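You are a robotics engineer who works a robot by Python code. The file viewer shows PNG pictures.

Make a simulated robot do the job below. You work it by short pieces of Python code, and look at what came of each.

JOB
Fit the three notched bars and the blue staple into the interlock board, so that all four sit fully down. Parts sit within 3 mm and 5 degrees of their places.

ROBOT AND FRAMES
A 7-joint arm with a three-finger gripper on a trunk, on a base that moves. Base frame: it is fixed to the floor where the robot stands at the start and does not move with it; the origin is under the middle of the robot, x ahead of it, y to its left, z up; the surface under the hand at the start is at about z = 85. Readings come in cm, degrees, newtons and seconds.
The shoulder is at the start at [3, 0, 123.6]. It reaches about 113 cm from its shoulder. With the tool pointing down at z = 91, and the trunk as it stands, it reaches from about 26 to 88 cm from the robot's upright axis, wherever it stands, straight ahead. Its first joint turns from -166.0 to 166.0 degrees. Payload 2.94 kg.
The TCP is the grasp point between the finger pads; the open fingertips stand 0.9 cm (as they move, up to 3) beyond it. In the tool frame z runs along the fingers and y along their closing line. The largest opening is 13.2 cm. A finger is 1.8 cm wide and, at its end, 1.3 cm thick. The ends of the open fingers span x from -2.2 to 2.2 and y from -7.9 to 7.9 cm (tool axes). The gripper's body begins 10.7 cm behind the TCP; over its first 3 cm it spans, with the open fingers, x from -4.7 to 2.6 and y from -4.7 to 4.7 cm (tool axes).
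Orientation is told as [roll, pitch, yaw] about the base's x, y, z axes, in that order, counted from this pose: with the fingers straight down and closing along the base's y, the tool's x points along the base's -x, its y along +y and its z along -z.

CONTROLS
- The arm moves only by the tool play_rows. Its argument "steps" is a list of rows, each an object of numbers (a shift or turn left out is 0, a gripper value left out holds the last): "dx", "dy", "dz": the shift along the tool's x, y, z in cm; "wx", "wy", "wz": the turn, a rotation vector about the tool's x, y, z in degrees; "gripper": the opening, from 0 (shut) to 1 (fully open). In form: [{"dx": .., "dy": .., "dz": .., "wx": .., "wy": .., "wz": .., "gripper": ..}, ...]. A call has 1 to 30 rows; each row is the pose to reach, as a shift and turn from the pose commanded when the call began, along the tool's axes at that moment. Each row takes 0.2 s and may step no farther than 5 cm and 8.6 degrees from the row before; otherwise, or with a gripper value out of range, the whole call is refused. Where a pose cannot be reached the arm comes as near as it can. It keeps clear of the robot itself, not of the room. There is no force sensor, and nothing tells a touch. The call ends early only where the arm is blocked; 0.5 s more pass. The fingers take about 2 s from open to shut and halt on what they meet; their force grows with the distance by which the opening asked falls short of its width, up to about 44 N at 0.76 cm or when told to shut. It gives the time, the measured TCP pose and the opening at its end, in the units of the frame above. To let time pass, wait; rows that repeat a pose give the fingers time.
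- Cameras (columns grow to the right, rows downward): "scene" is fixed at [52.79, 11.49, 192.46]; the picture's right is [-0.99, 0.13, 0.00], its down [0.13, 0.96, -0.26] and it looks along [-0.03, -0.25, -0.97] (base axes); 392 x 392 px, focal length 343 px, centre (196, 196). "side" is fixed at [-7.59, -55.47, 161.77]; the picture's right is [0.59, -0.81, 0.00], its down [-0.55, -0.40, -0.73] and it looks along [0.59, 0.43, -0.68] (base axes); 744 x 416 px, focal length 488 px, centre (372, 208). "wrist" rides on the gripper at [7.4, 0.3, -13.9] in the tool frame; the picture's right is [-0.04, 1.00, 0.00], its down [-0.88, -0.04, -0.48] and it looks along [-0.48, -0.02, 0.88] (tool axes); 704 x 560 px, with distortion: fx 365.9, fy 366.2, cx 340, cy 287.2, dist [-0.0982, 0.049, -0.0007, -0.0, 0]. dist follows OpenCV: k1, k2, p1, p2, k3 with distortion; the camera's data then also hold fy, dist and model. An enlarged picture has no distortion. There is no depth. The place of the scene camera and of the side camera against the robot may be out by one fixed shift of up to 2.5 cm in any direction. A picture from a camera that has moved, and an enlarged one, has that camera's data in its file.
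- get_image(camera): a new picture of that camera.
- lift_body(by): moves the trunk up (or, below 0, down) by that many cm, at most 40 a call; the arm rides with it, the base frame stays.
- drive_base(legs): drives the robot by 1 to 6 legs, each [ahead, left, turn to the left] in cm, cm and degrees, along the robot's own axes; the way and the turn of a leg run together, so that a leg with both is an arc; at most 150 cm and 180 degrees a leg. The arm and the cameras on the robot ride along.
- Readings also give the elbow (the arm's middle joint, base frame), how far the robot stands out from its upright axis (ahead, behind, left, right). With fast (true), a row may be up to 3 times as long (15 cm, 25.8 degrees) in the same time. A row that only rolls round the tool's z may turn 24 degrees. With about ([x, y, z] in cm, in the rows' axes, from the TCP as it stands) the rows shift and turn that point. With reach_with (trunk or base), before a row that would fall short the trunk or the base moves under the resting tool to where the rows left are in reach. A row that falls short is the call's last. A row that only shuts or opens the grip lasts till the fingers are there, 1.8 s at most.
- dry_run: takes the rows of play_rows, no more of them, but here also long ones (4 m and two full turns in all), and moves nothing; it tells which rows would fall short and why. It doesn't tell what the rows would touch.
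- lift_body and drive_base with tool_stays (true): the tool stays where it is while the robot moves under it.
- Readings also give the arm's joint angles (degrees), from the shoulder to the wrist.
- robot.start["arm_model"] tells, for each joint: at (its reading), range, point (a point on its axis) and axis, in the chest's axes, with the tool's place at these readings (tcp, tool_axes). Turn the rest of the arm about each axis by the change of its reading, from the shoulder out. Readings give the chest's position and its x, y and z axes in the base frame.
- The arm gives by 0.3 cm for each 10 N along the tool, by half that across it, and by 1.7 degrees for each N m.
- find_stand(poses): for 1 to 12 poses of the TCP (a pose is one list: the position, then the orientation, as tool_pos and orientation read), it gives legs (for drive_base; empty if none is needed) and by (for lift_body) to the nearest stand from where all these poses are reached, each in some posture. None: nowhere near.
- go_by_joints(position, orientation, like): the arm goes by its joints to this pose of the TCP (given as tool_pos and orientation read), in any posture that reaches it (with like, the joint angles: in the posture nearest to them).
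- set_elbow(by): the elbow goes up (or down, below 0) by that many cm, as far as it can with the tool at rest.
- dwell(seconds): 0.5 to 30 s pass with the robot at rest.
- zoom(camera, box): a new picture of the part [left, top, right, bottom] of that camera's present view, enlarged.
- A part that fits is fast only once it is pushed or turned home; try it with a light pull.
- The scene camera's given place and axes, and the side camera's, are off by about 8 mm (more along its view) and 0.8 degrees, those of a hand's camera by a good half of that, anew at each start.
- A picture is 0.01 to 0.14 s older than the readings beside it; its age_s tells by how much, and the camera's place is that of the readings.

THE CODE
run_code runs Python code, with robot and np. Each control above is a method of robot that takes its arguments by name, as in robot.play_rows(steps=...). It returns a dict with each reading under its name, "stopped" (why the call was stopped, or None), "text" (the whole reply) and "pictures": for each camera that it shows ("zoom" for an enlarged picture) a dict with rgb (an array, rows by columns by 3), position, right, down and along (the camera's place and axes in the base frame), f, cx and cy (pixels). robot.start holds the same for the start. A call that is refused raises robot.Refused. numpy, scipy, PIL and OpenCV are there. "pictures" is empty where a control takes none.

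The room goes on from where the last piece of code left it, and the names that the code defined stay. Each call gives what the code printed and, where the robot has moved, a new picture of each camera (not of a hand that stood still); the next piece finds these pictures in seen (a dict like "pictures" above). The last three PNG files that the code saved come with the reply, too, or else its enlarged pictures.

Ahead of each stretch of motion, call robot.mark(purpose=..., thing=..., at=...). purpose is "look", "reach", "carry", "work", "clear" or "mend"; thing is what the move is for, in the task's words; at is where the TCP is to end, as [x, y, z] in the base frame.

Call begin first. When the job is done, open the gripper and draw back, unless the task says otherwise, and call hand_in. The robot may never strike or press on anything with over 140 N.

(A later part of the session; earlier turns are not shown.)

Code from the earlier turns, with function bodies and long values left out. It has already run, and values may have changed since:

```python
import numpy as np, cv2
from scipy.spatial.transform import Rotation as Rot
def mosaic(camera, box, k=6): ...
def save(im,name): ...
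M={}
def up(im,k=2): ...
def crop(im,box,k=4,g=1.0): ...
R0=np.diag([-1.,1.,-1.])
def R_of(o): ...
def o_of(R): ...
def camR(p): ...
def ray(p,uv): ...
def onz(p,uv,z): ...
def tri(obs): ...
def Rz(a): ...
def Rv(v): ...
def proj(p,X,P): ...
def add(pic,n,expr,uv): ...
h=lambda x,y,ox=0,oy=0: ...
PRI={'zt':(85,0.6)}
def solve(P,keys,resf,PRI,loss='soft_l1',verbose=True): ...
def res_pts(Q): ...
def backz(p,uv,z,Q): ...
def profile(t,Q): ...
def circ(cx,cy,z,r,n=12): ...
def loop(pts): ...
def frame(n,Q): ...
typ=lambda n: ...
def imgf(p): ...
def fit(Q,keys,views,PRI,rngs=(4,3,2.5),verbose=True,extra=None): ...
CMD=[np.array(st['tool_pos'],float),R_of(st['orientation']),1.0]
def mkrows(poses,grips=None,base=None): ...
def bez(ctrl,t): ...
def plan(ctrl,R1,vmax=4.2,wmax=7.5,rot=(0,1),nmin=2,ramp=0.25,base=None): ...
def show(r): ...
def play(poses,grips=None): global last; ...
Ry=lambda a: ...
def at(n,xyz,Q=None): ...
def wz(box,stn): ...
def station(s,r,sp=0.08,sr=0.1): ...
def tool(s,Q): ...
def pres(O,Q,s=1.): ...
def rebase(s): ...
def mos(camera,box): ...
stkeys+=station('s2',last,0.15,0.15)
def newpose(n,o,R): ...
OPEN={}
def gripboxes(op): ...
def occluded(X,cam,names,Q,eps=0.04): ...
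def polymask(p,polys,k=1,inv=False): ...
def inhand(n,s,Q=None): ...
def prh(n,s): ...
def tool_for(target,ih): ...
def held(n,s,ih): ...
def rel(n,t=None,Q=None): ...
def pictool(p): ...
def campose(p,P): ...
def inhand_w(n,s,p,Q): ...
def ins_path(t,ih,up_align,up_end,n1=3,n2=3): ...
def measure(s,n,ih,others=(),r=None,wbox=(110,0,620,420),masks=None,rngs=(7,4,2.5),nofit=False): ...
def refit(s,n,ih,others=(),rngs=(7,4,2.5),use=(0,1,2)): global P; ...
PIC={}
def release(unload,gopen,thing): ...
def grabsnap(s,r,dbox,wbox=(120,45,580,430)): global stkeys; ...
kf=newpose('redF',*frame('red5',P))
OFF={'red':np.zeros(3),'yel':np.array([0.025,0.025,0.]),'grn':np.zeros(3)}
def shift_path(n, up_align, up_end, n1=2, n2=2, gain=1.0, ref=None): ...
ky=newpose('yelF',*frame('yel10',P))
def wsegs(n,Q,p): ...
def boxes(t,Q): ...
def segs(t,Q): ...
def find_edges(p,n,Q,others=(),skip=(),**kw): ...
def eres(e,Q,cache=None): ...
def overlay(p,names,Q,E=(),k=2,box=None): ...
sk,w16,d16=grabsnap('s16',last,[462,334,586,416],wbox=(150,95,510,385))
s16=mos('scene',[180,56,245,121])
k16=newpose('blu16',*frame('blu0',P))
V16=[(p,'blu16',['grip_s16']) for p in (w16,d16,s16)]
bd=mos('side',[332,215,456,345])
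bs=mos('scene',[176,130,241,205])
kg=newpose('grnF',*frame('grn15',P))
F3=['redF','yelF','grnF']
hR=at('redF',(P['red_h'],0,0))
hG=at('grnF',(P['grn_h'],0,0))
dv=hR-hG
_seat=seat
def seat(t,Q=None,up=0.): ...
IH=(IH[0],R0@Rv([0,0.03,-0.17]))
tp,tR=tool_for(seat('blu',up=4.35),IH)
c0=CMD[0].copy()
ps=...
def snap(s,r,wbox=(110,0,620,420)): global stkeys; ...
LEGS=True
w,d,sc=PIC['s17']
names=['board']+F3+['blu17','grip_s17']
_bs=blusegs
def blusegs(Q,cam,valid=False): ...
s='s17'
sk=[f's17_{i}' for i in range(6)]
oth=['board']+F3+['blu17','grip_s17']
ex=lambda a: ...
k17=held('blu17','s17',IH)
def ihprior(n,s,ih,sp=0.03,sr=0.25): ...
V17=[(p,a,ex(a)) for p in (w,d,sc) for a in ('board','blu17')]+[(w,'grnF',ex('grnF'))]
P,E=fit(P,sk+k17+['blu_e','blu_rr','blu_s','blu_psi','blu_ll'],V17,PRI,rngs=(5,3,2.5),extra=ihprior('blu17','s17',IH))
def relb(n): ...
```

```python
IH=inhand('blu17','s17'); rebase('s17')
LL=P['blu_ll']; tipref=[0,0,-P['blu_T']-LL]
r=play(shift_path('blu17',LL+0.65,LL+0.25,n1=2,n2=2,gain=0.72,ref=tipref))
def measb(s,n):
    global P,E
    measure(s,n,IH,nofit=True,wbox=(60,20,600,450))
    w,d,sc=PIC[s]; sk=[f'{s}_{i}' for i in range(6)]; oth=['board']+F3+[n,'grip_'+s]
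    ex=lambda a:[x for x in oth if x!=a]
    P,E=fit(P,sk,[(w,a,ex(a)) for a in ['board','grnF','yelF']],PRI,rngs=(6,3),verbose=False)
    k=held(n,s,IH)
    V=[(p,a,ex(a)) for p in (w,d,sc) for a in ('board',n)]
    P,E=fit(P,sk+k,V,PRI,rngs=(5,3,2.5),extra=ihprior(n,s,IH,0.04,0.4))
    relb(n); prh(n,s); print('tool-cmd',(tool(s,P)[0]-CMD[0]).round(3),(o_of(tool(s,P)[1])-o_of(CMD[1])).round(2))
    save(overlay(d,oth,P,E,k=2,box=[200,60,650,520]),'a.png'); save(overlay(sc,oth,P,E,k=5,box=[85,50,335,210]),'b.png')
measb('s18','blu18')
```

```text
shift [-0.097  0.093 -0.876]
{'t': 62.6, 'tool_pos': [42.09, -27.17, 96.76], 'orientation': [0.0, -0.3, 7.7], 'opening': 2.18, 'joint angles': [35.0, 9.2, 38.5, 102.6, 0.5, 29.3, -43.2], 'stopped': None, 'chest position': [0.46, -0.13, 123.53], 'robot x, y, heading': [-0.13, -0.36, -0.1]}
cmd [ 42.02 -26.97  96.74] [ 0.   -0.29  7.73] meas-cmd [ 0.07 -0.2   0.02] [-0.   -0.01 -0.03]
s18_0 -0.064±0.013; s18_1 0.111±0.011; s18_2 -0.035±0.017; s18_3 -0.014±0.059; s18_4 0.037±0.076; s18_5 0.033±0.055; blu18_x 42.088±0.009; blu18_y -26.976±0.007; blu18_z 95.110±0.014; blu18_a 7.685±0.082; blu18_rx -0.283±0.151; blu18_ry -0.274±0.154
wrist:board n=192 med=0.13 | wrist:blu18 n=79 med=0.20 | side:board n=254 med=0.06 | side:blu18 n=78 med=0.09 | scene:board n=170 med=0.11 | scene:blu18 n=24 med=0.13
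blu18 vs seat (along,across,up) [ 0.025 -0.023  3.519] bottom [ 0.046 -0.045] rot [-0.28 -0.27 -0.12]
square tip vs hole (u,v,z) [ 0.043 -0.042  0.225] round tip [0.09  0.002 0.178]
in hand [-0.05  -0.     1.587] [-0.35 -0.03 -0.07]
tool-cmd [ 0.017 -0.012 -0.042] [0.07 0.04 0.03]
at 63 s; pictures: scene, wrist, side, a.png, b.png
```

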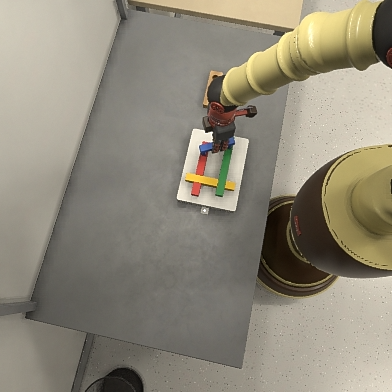

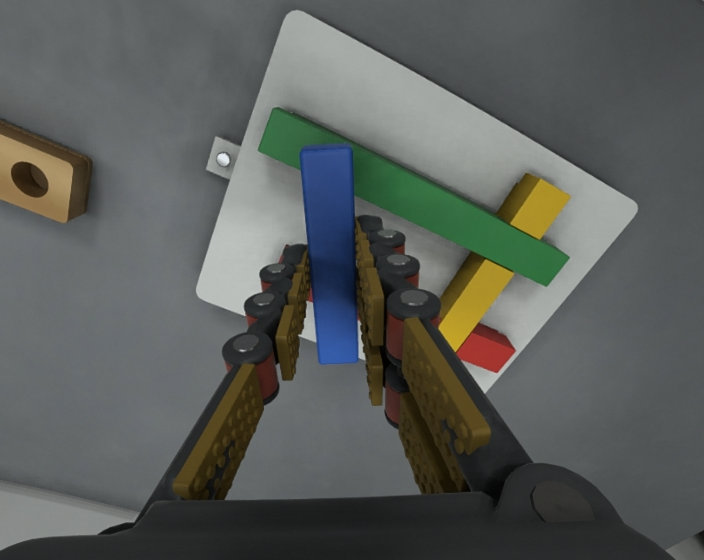

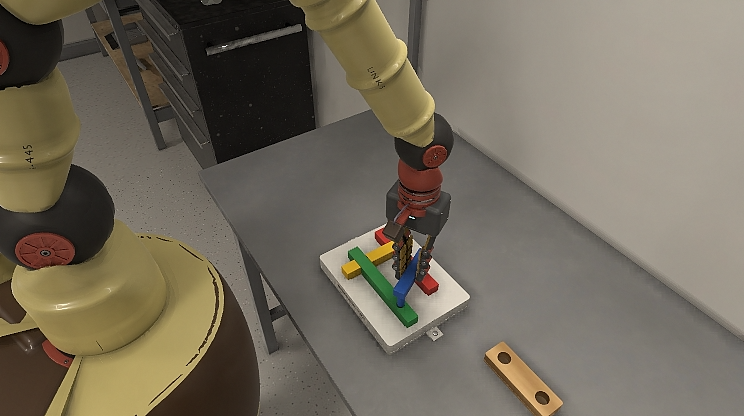

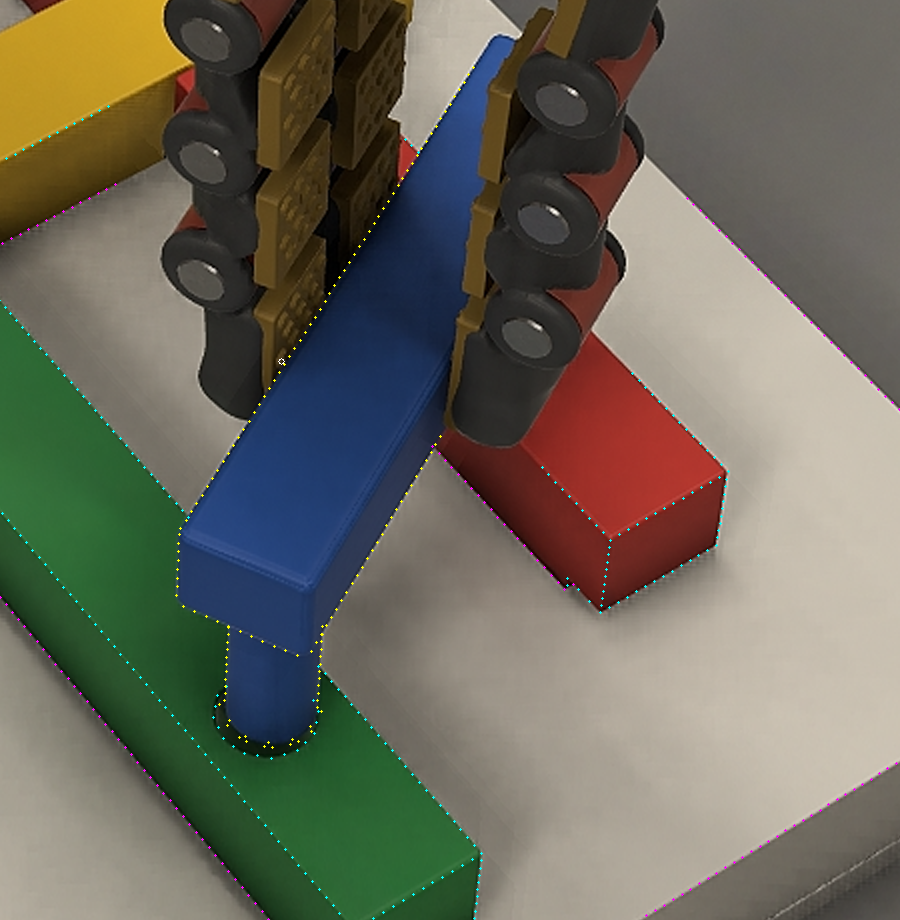

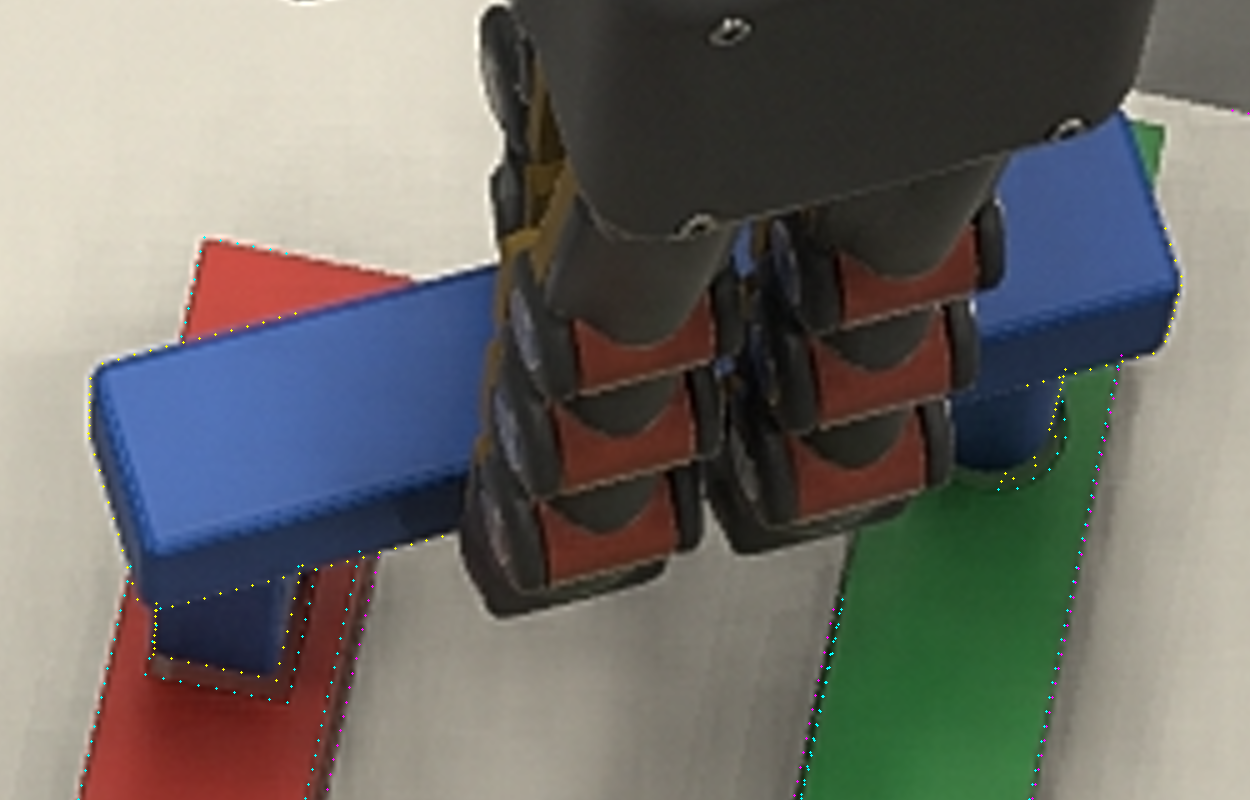

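```python
IH=inhand('blu18','s18'); rebase('s18')
r=play(shift_path('blu18',LL+0.14,LL-0.45,n1=1,n2=3,gain=0.95,ref=tipref))
measb('s19','blu19')
```

```text
shift [-0.053  0.039 -0.651]
{'t': 63.8, 'tool_pos': [41.92, -26.96, 96.21], 'orientation': [-0.1, -0.3, 7.8], 'opening': 2.18, 'joint angles': [34.8, 9.7, 38.9, 102.5, 0.3, 28.5, -42.9], 'stopped': None, 'chest position': [0.44, -0.13, 123.53], 'robot x, y, heading': [-0.13, -0.36, -0.1]}
cmd [ 41.98 -26.95  96.05] [ 0.07 -0.25  7.76] meas-cmd [-0.06 -0.01  0.16] [-0.17 -0.05  0.04]
s19_0 0.002±0.014; s19_1 0.097±0.011; s19_2 -0.066±0.017; s19_3 0.023±0.062; s19_4 0.025±0.080; s19_5 -0.015±0.056; blu19_x 42.028±0.010; blu19_y -26.848±0.008; blu19_z 94.477±0.016; blu19_a 7.738±0.090; blu19_rx -0.538±0.198; blu19_ry -0.134±0.181
wrist:board n=194 med=0.11 | wrist:blu19 n=79 med=0.21 | side:board n=249 med=0.06 | side:blu19 n=71 med=0.08 | scene:board n=166 med=0.11 | scene:blu19 n=21 med=0.11
blu19 vs seat (along,across,up) [-0.017  0.112  2.886] bottom [-0.006  0.071] rot [-0.54 -0.13 -0.07]
square tip vs hole (u,v,z) [-0.058  0.036 -0.419] round tip [-0.009  0.073 -0.445]
in hand [-0.051 -0.     1.597] [-0.48  0.07 -0.08]
tool-cmd [-0.007  0.092  0.028] [-0.12  0.04  0.06]
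at 64 s; pictures: scene, wrist, side, a.png, b.png
```

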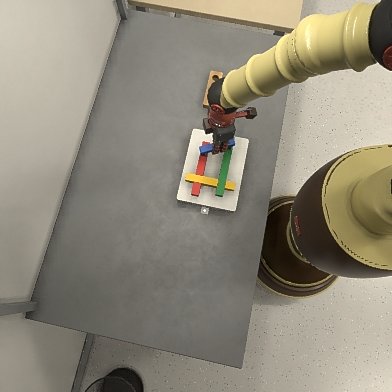

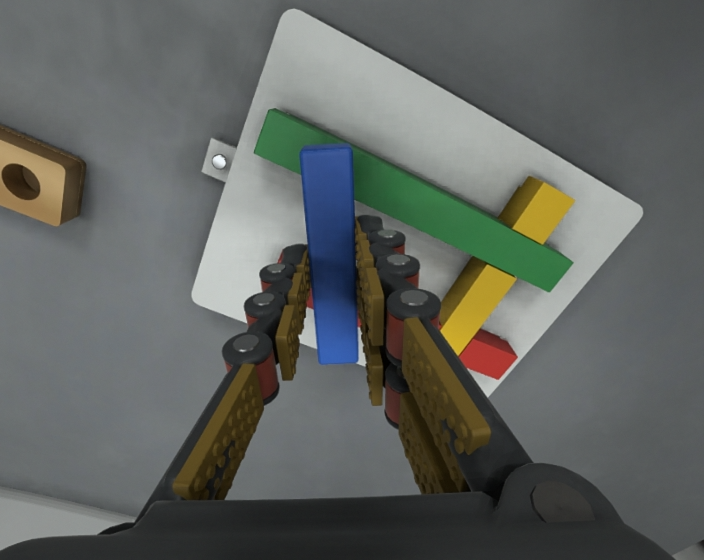

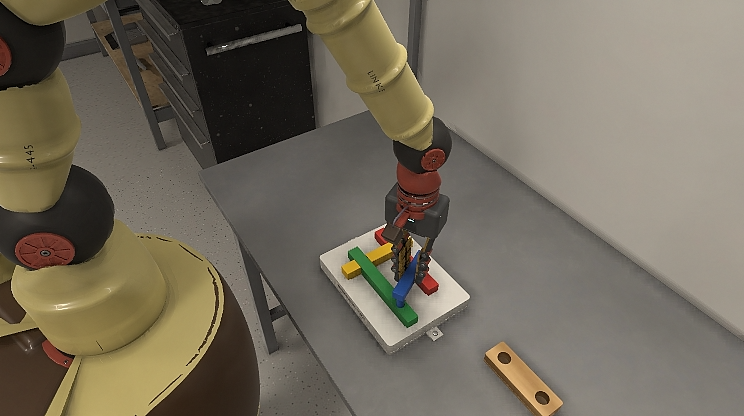

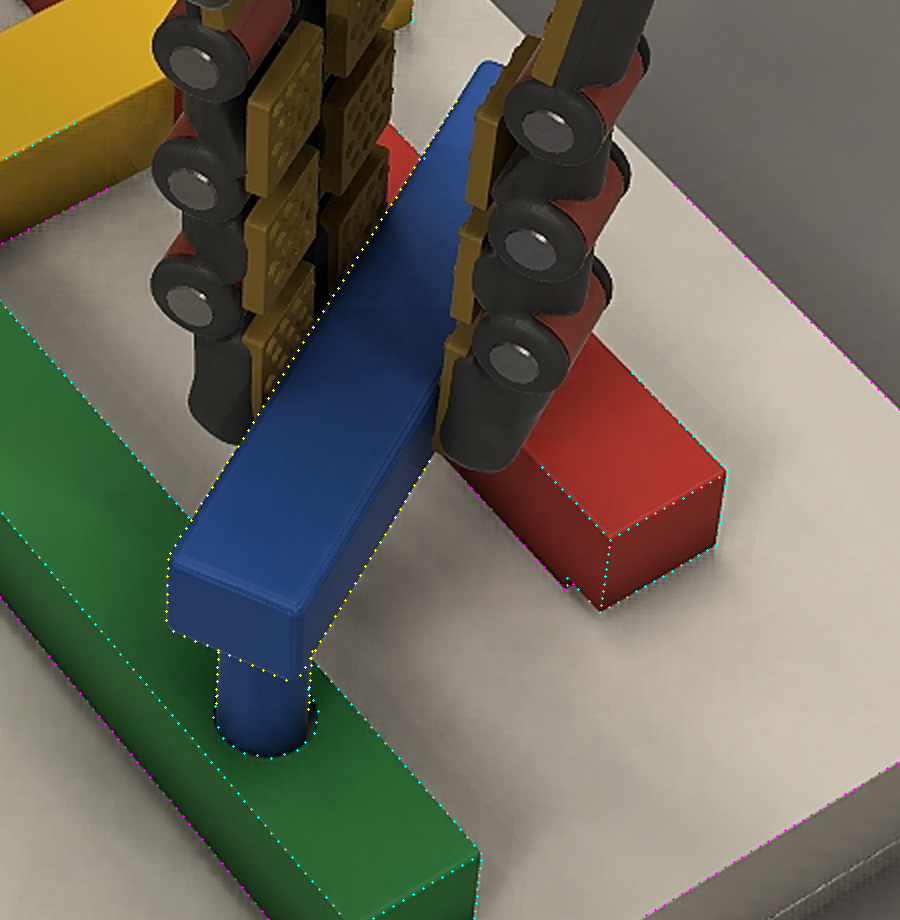

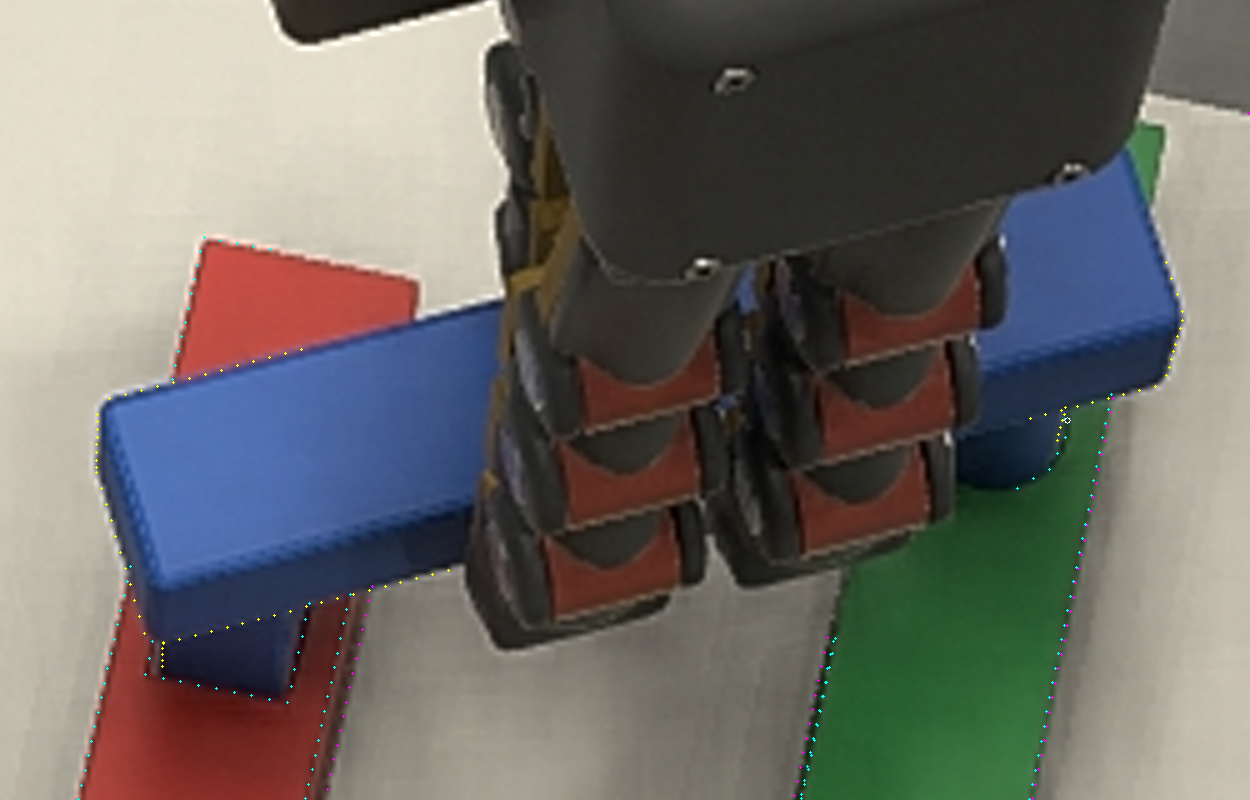

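```python
IH=inhand('blu19','s19'); rebase('s19')
robot.mark(purpose='work',thing='blue staple',at=[float(x) for x in tool_for(seat('blu'),IH)[0]])
r=play(shift_path('blu19',2.5,-0.35,n1=1,n2=6,gain=0.7,ref=[0,0,-3.4]))
LEGS=False
measb('s20','blu20')
```

```text
shift [ 0.014 -0.054 -3.236]
{'t': 65.4, 'tool_pos': [41.91, -27.16, 93.32], 'orientation': [0.2, 0.0, 7.7], 'opening': 2.18, 'joint angles': [35.1, 12.8, 40.3, 100.9, 0.8, 25.9, -43.5], 'stopped': None, 'chest position': [0.25, -0.12, 123.49], 'robot x, y, heading': [-0.13, -0.36, -0.1]}
cmd [ 41.99 -26.91  92.84] [-0.05 -0.2   7.82] meas-cmd [-0.08 -0.25  0.48] [ 0.25  0.2  -0.12]
s20_0 -0.025±0.011; s20_1 0.091±0.011; s20_2 -0.088±0.015; s20_3 -0.004±0.069; s20_4 0.006±0.081; s20_5 -0.020±0.054; blu20_x 42.053±0.010; blu20_y -26.994±0.008; blu20_z 91.626±0.016; blu20_a 7.603±0.094; blu20_rx -0.182±0.361; blu20_ry 0.054±0.183
wrist:board n=205 med=0.11 | wrist:blu20 n=80 med=0.22 | side:board n=226 med=0.06 | side:blu20 n=61 med=0.10 | scene:board n=156 med=0.12 | scene:blu20 n=20 med=0.12
blu20 vs seat (along,across,up) [-0.011 -0.036  0.035] bottom [-0.015 -0.05 ] rot [-0.18  0.05 -0.2 ]
square tip vs hole (u,v,z) [-0.01  -0.081 -3.284] round tip [ 0.03  -0.026 -3.282]
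in hand [-0.057 -0.001  1.591] [-0.4   0.13 -0.1 ]
tool-cmd [ 0.01  -0.098  0.379] [ 0.27  0.13 -0.12]
at 65 s; pictures: scene, wrist, side, a.png, b.png
```

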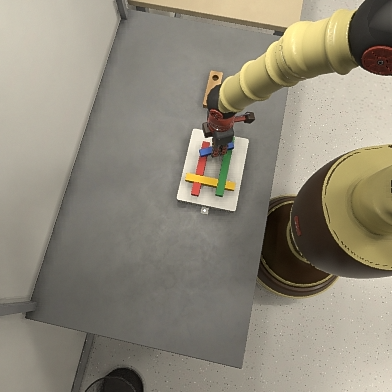

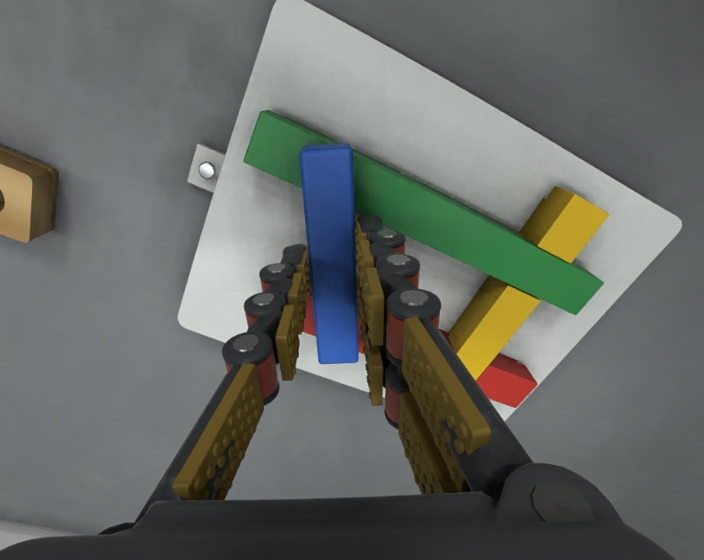

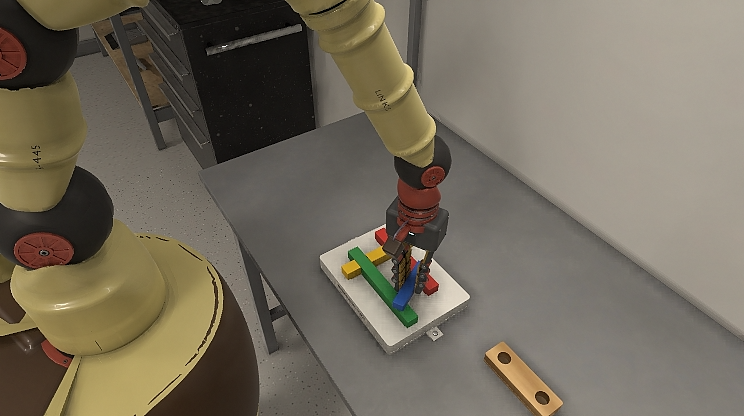

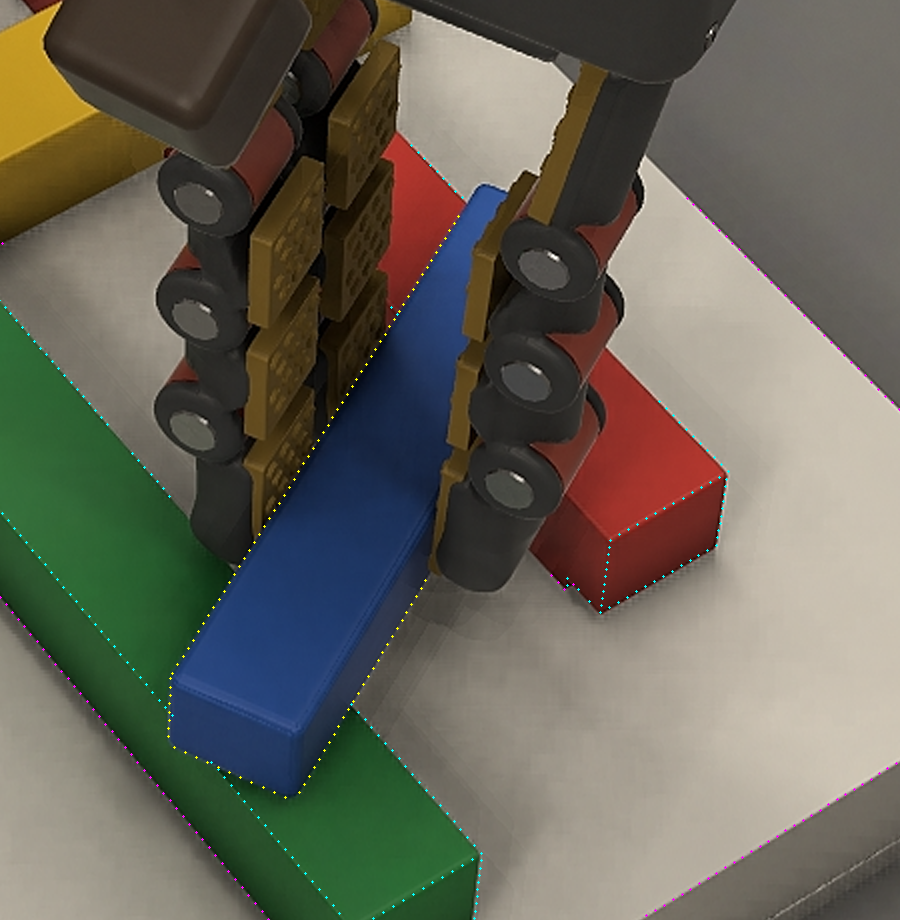

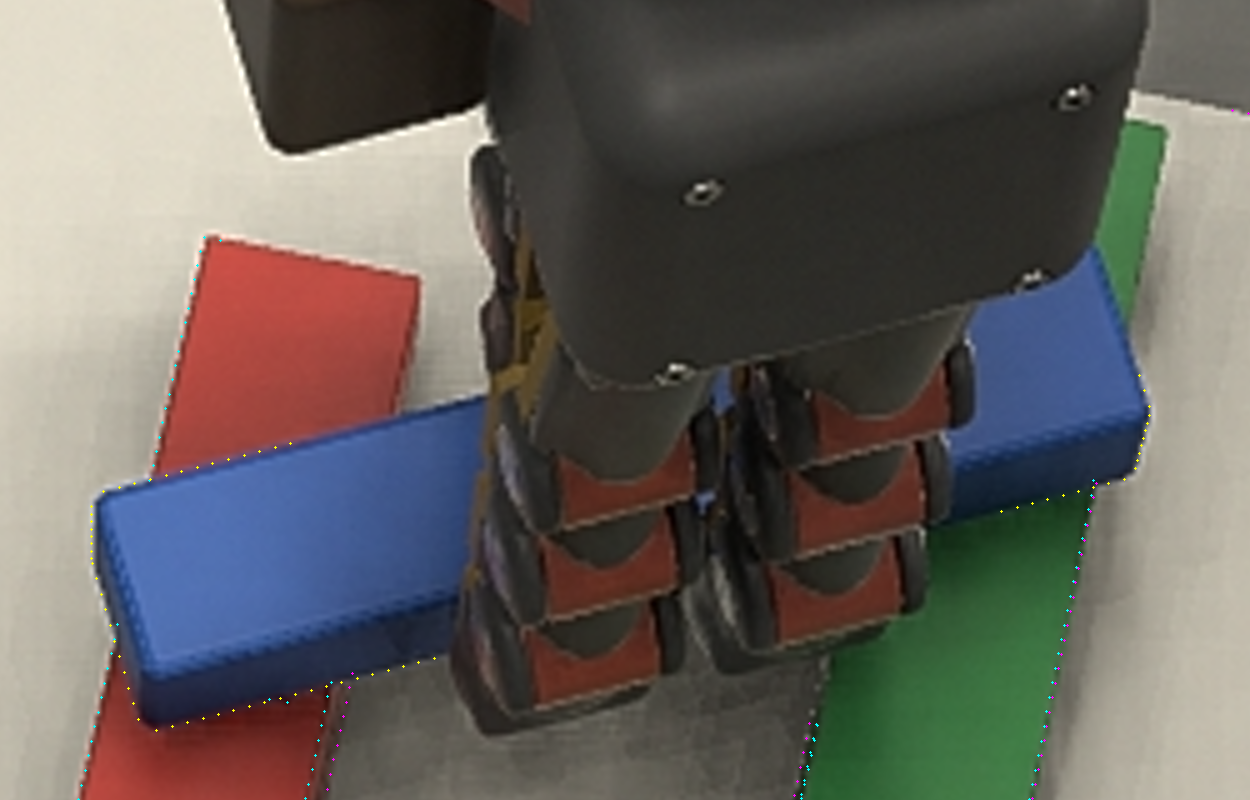

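```python
p=CMD[0]+[0,0,0.38]; end=p+[0,0,14]
robot.mark(purpose='clear',thing='blue staple',at=[float(x) for x in end])
ps=plan([end],CMD[1],vmax=3.0,ramp=0.4,base=[p,CMD[1]])
n=len(ps)
r=play([(p,CMD[1]),(p,CMD[1])]+ps,[None,0.4]+[0.4 if i<3 else 0.4+0.6*(i-2)/(n-3) for i in range(n)])
```

```text
{'t': 68.6, 'tool_pos': [41.87, -26.66, 107.04], 'orientation': [0.2, -0.1, 7.7], 'opening': 13.16, 'joint angles': [34.9, 2.4, 30.6, 105.9, 0.5, 41.0, -43.0], 'stopped': None, 'chest position': [0.38, -0.03, 123.55], 'robot x, y, heading': [-0.13, -0.36, -0.1]}
cmd [ 41.99 -26.91 107.22] [-0.05 -0.2   7.82] meas-cmd [-0.12  0.25 -0.18] [ 0.25  0.1  -0.12]
at 69 s; pictures: scene, wrist, side
```

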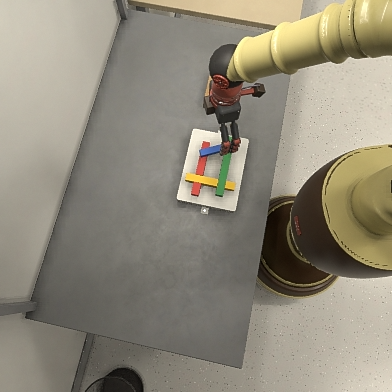

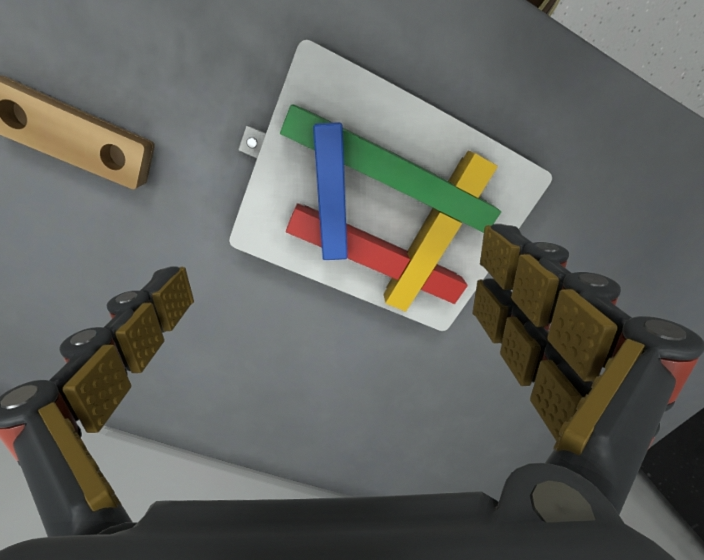

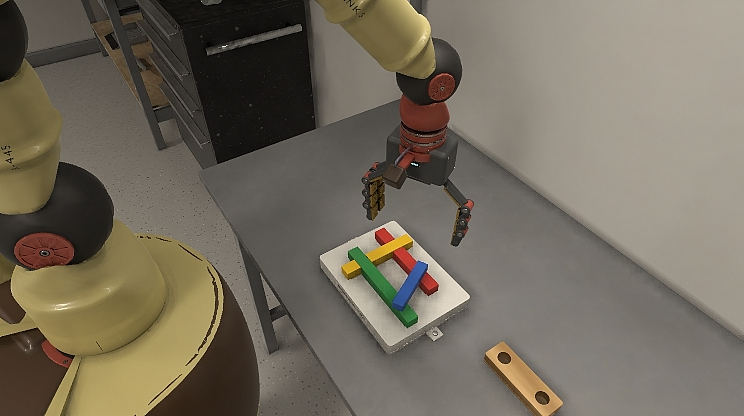

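```python
s='s21'; sk,w,d=grabsnap(s,last,[332,215,456,345],wbox=(200,30,570,330)); sc=mos('scene',[176,130,241,205])
kb=newpose('bluF',*frame('blu20',P)); A=F3+['bluF']; oth=['board']+A+['grip_'+s]; ex=lambda a:[x for x in oth if x!=a]
P,E=fit(P,sk,[(w,'board',ex('board'))],PRI,rngs=(8,4,2.5),verbose=False)
polymask(sc,[[(230,0),(392,0),(392,150),(250,150)]])
P,E=fit(P,sk+kf+ky+kg+kb,[(p,a,ex(a)) for p in (w,d,sc) for a in ['board']+A],PRI,rngs=(4,2.5),verbose=False)
OFF['yel']=np.zeros(3)
for n in A: rel(n)
print('bar bottoms below board top',[round(P['zt']+P['hb']-(P[n+'_z']-P['H']),3) for n in F3])
obs=[]
add(M['board_d'],'board','-d+w/2,w/2,-sd',(319,324)); add(M['board_d'],'board','d+w/2,w/2,-sd',(497,231)); add(M['board_d'],'board','d-w/2,w/2,-sd',(437,264))
solve(P,['sd'],lambda Q:pres(obs,Q),{})
save(d,'a.png'); save(up(w),'b.png')
```

```text
redF vs seat (along,across,up) [-0.057 -0.002  0.008] bottom [-0.057  0.011] rot [ 0.17  0.01 -0.02]
yelF vs seat (along,across,up) [0.005 0.008 0.002] bottom [0.01  0.009] rot [ 0.01 -0.07 -0.16]
grnF vs seat (along,across,up) [0.033 0.03  0.024] bottom [0.029 0.033] rot [ 0.04  0.05 -0.18]
bluF vs seat (along,across,up) [-0.03   0.013  0.015] bottom [-0.04   0.013] rot [-0.    0.14 -0.03]
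bar bottoms below board top [2.346, 2.352, 2.33]
sd 2.311±0.036
at 69 s; pictures: a.png, b.png
```

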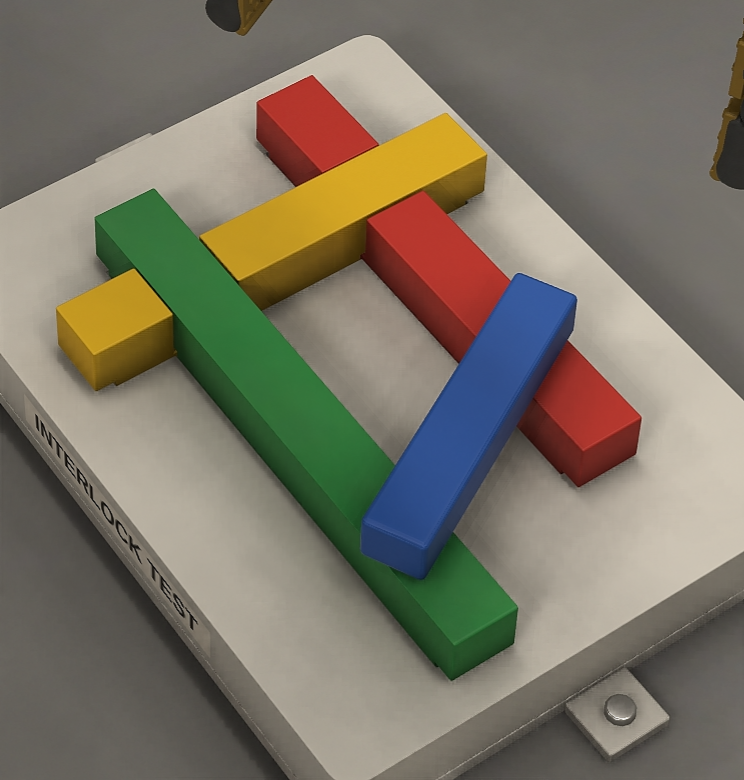

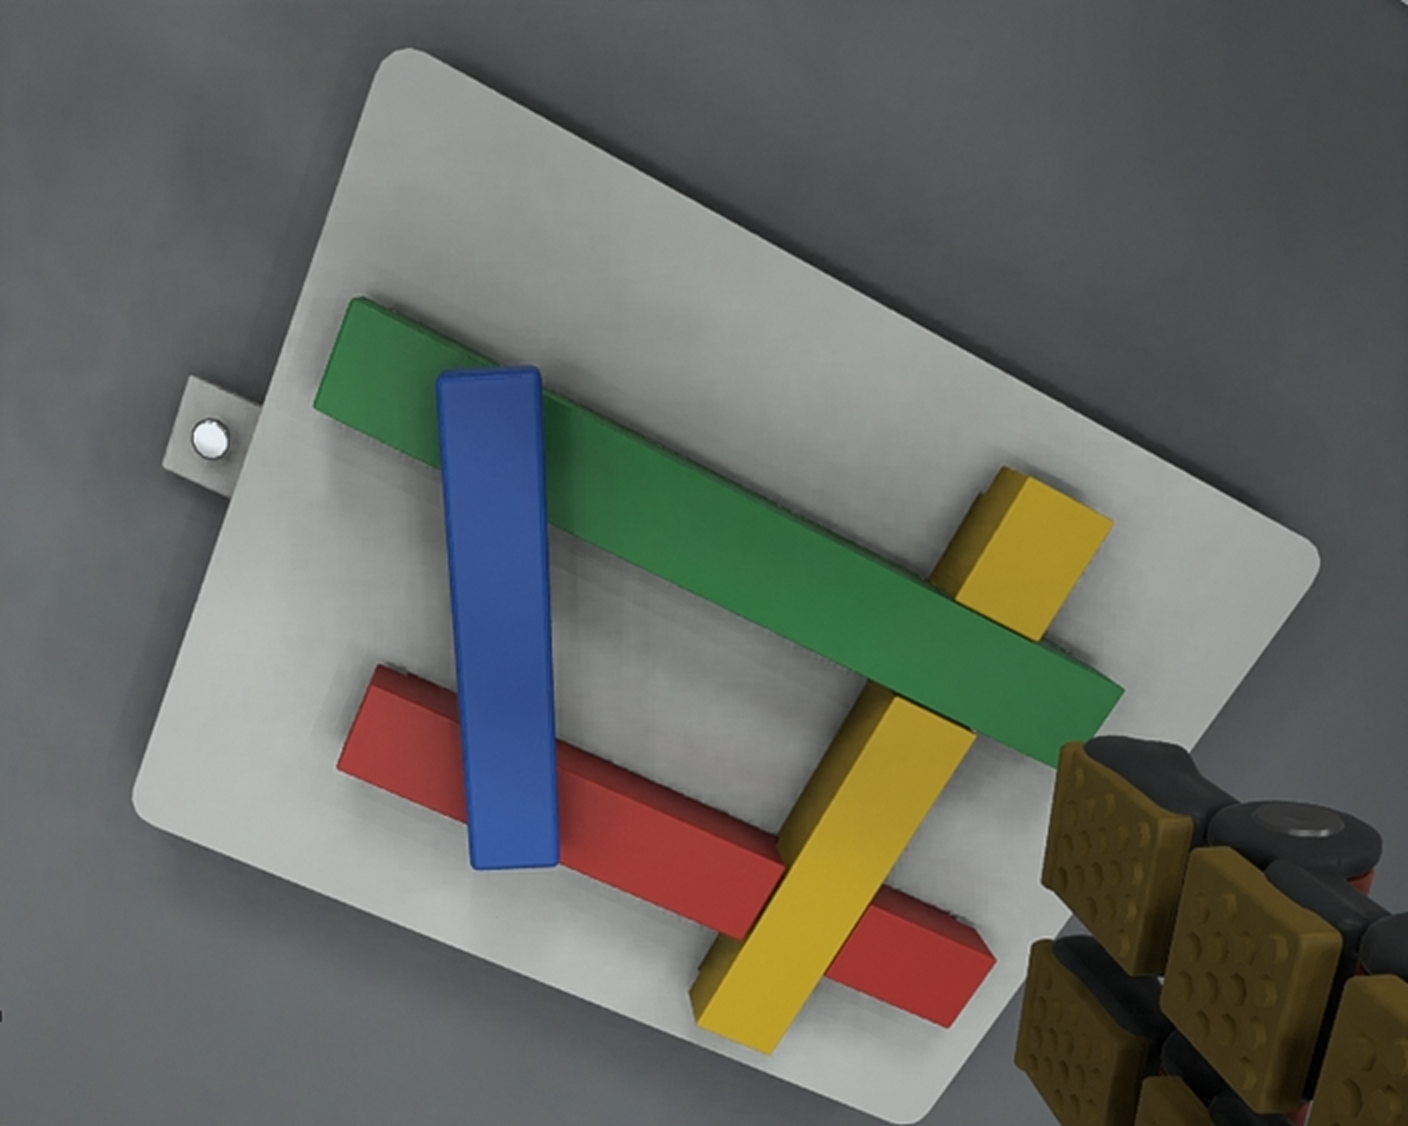

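Request:
hand_in()

```text
Handed in.
```

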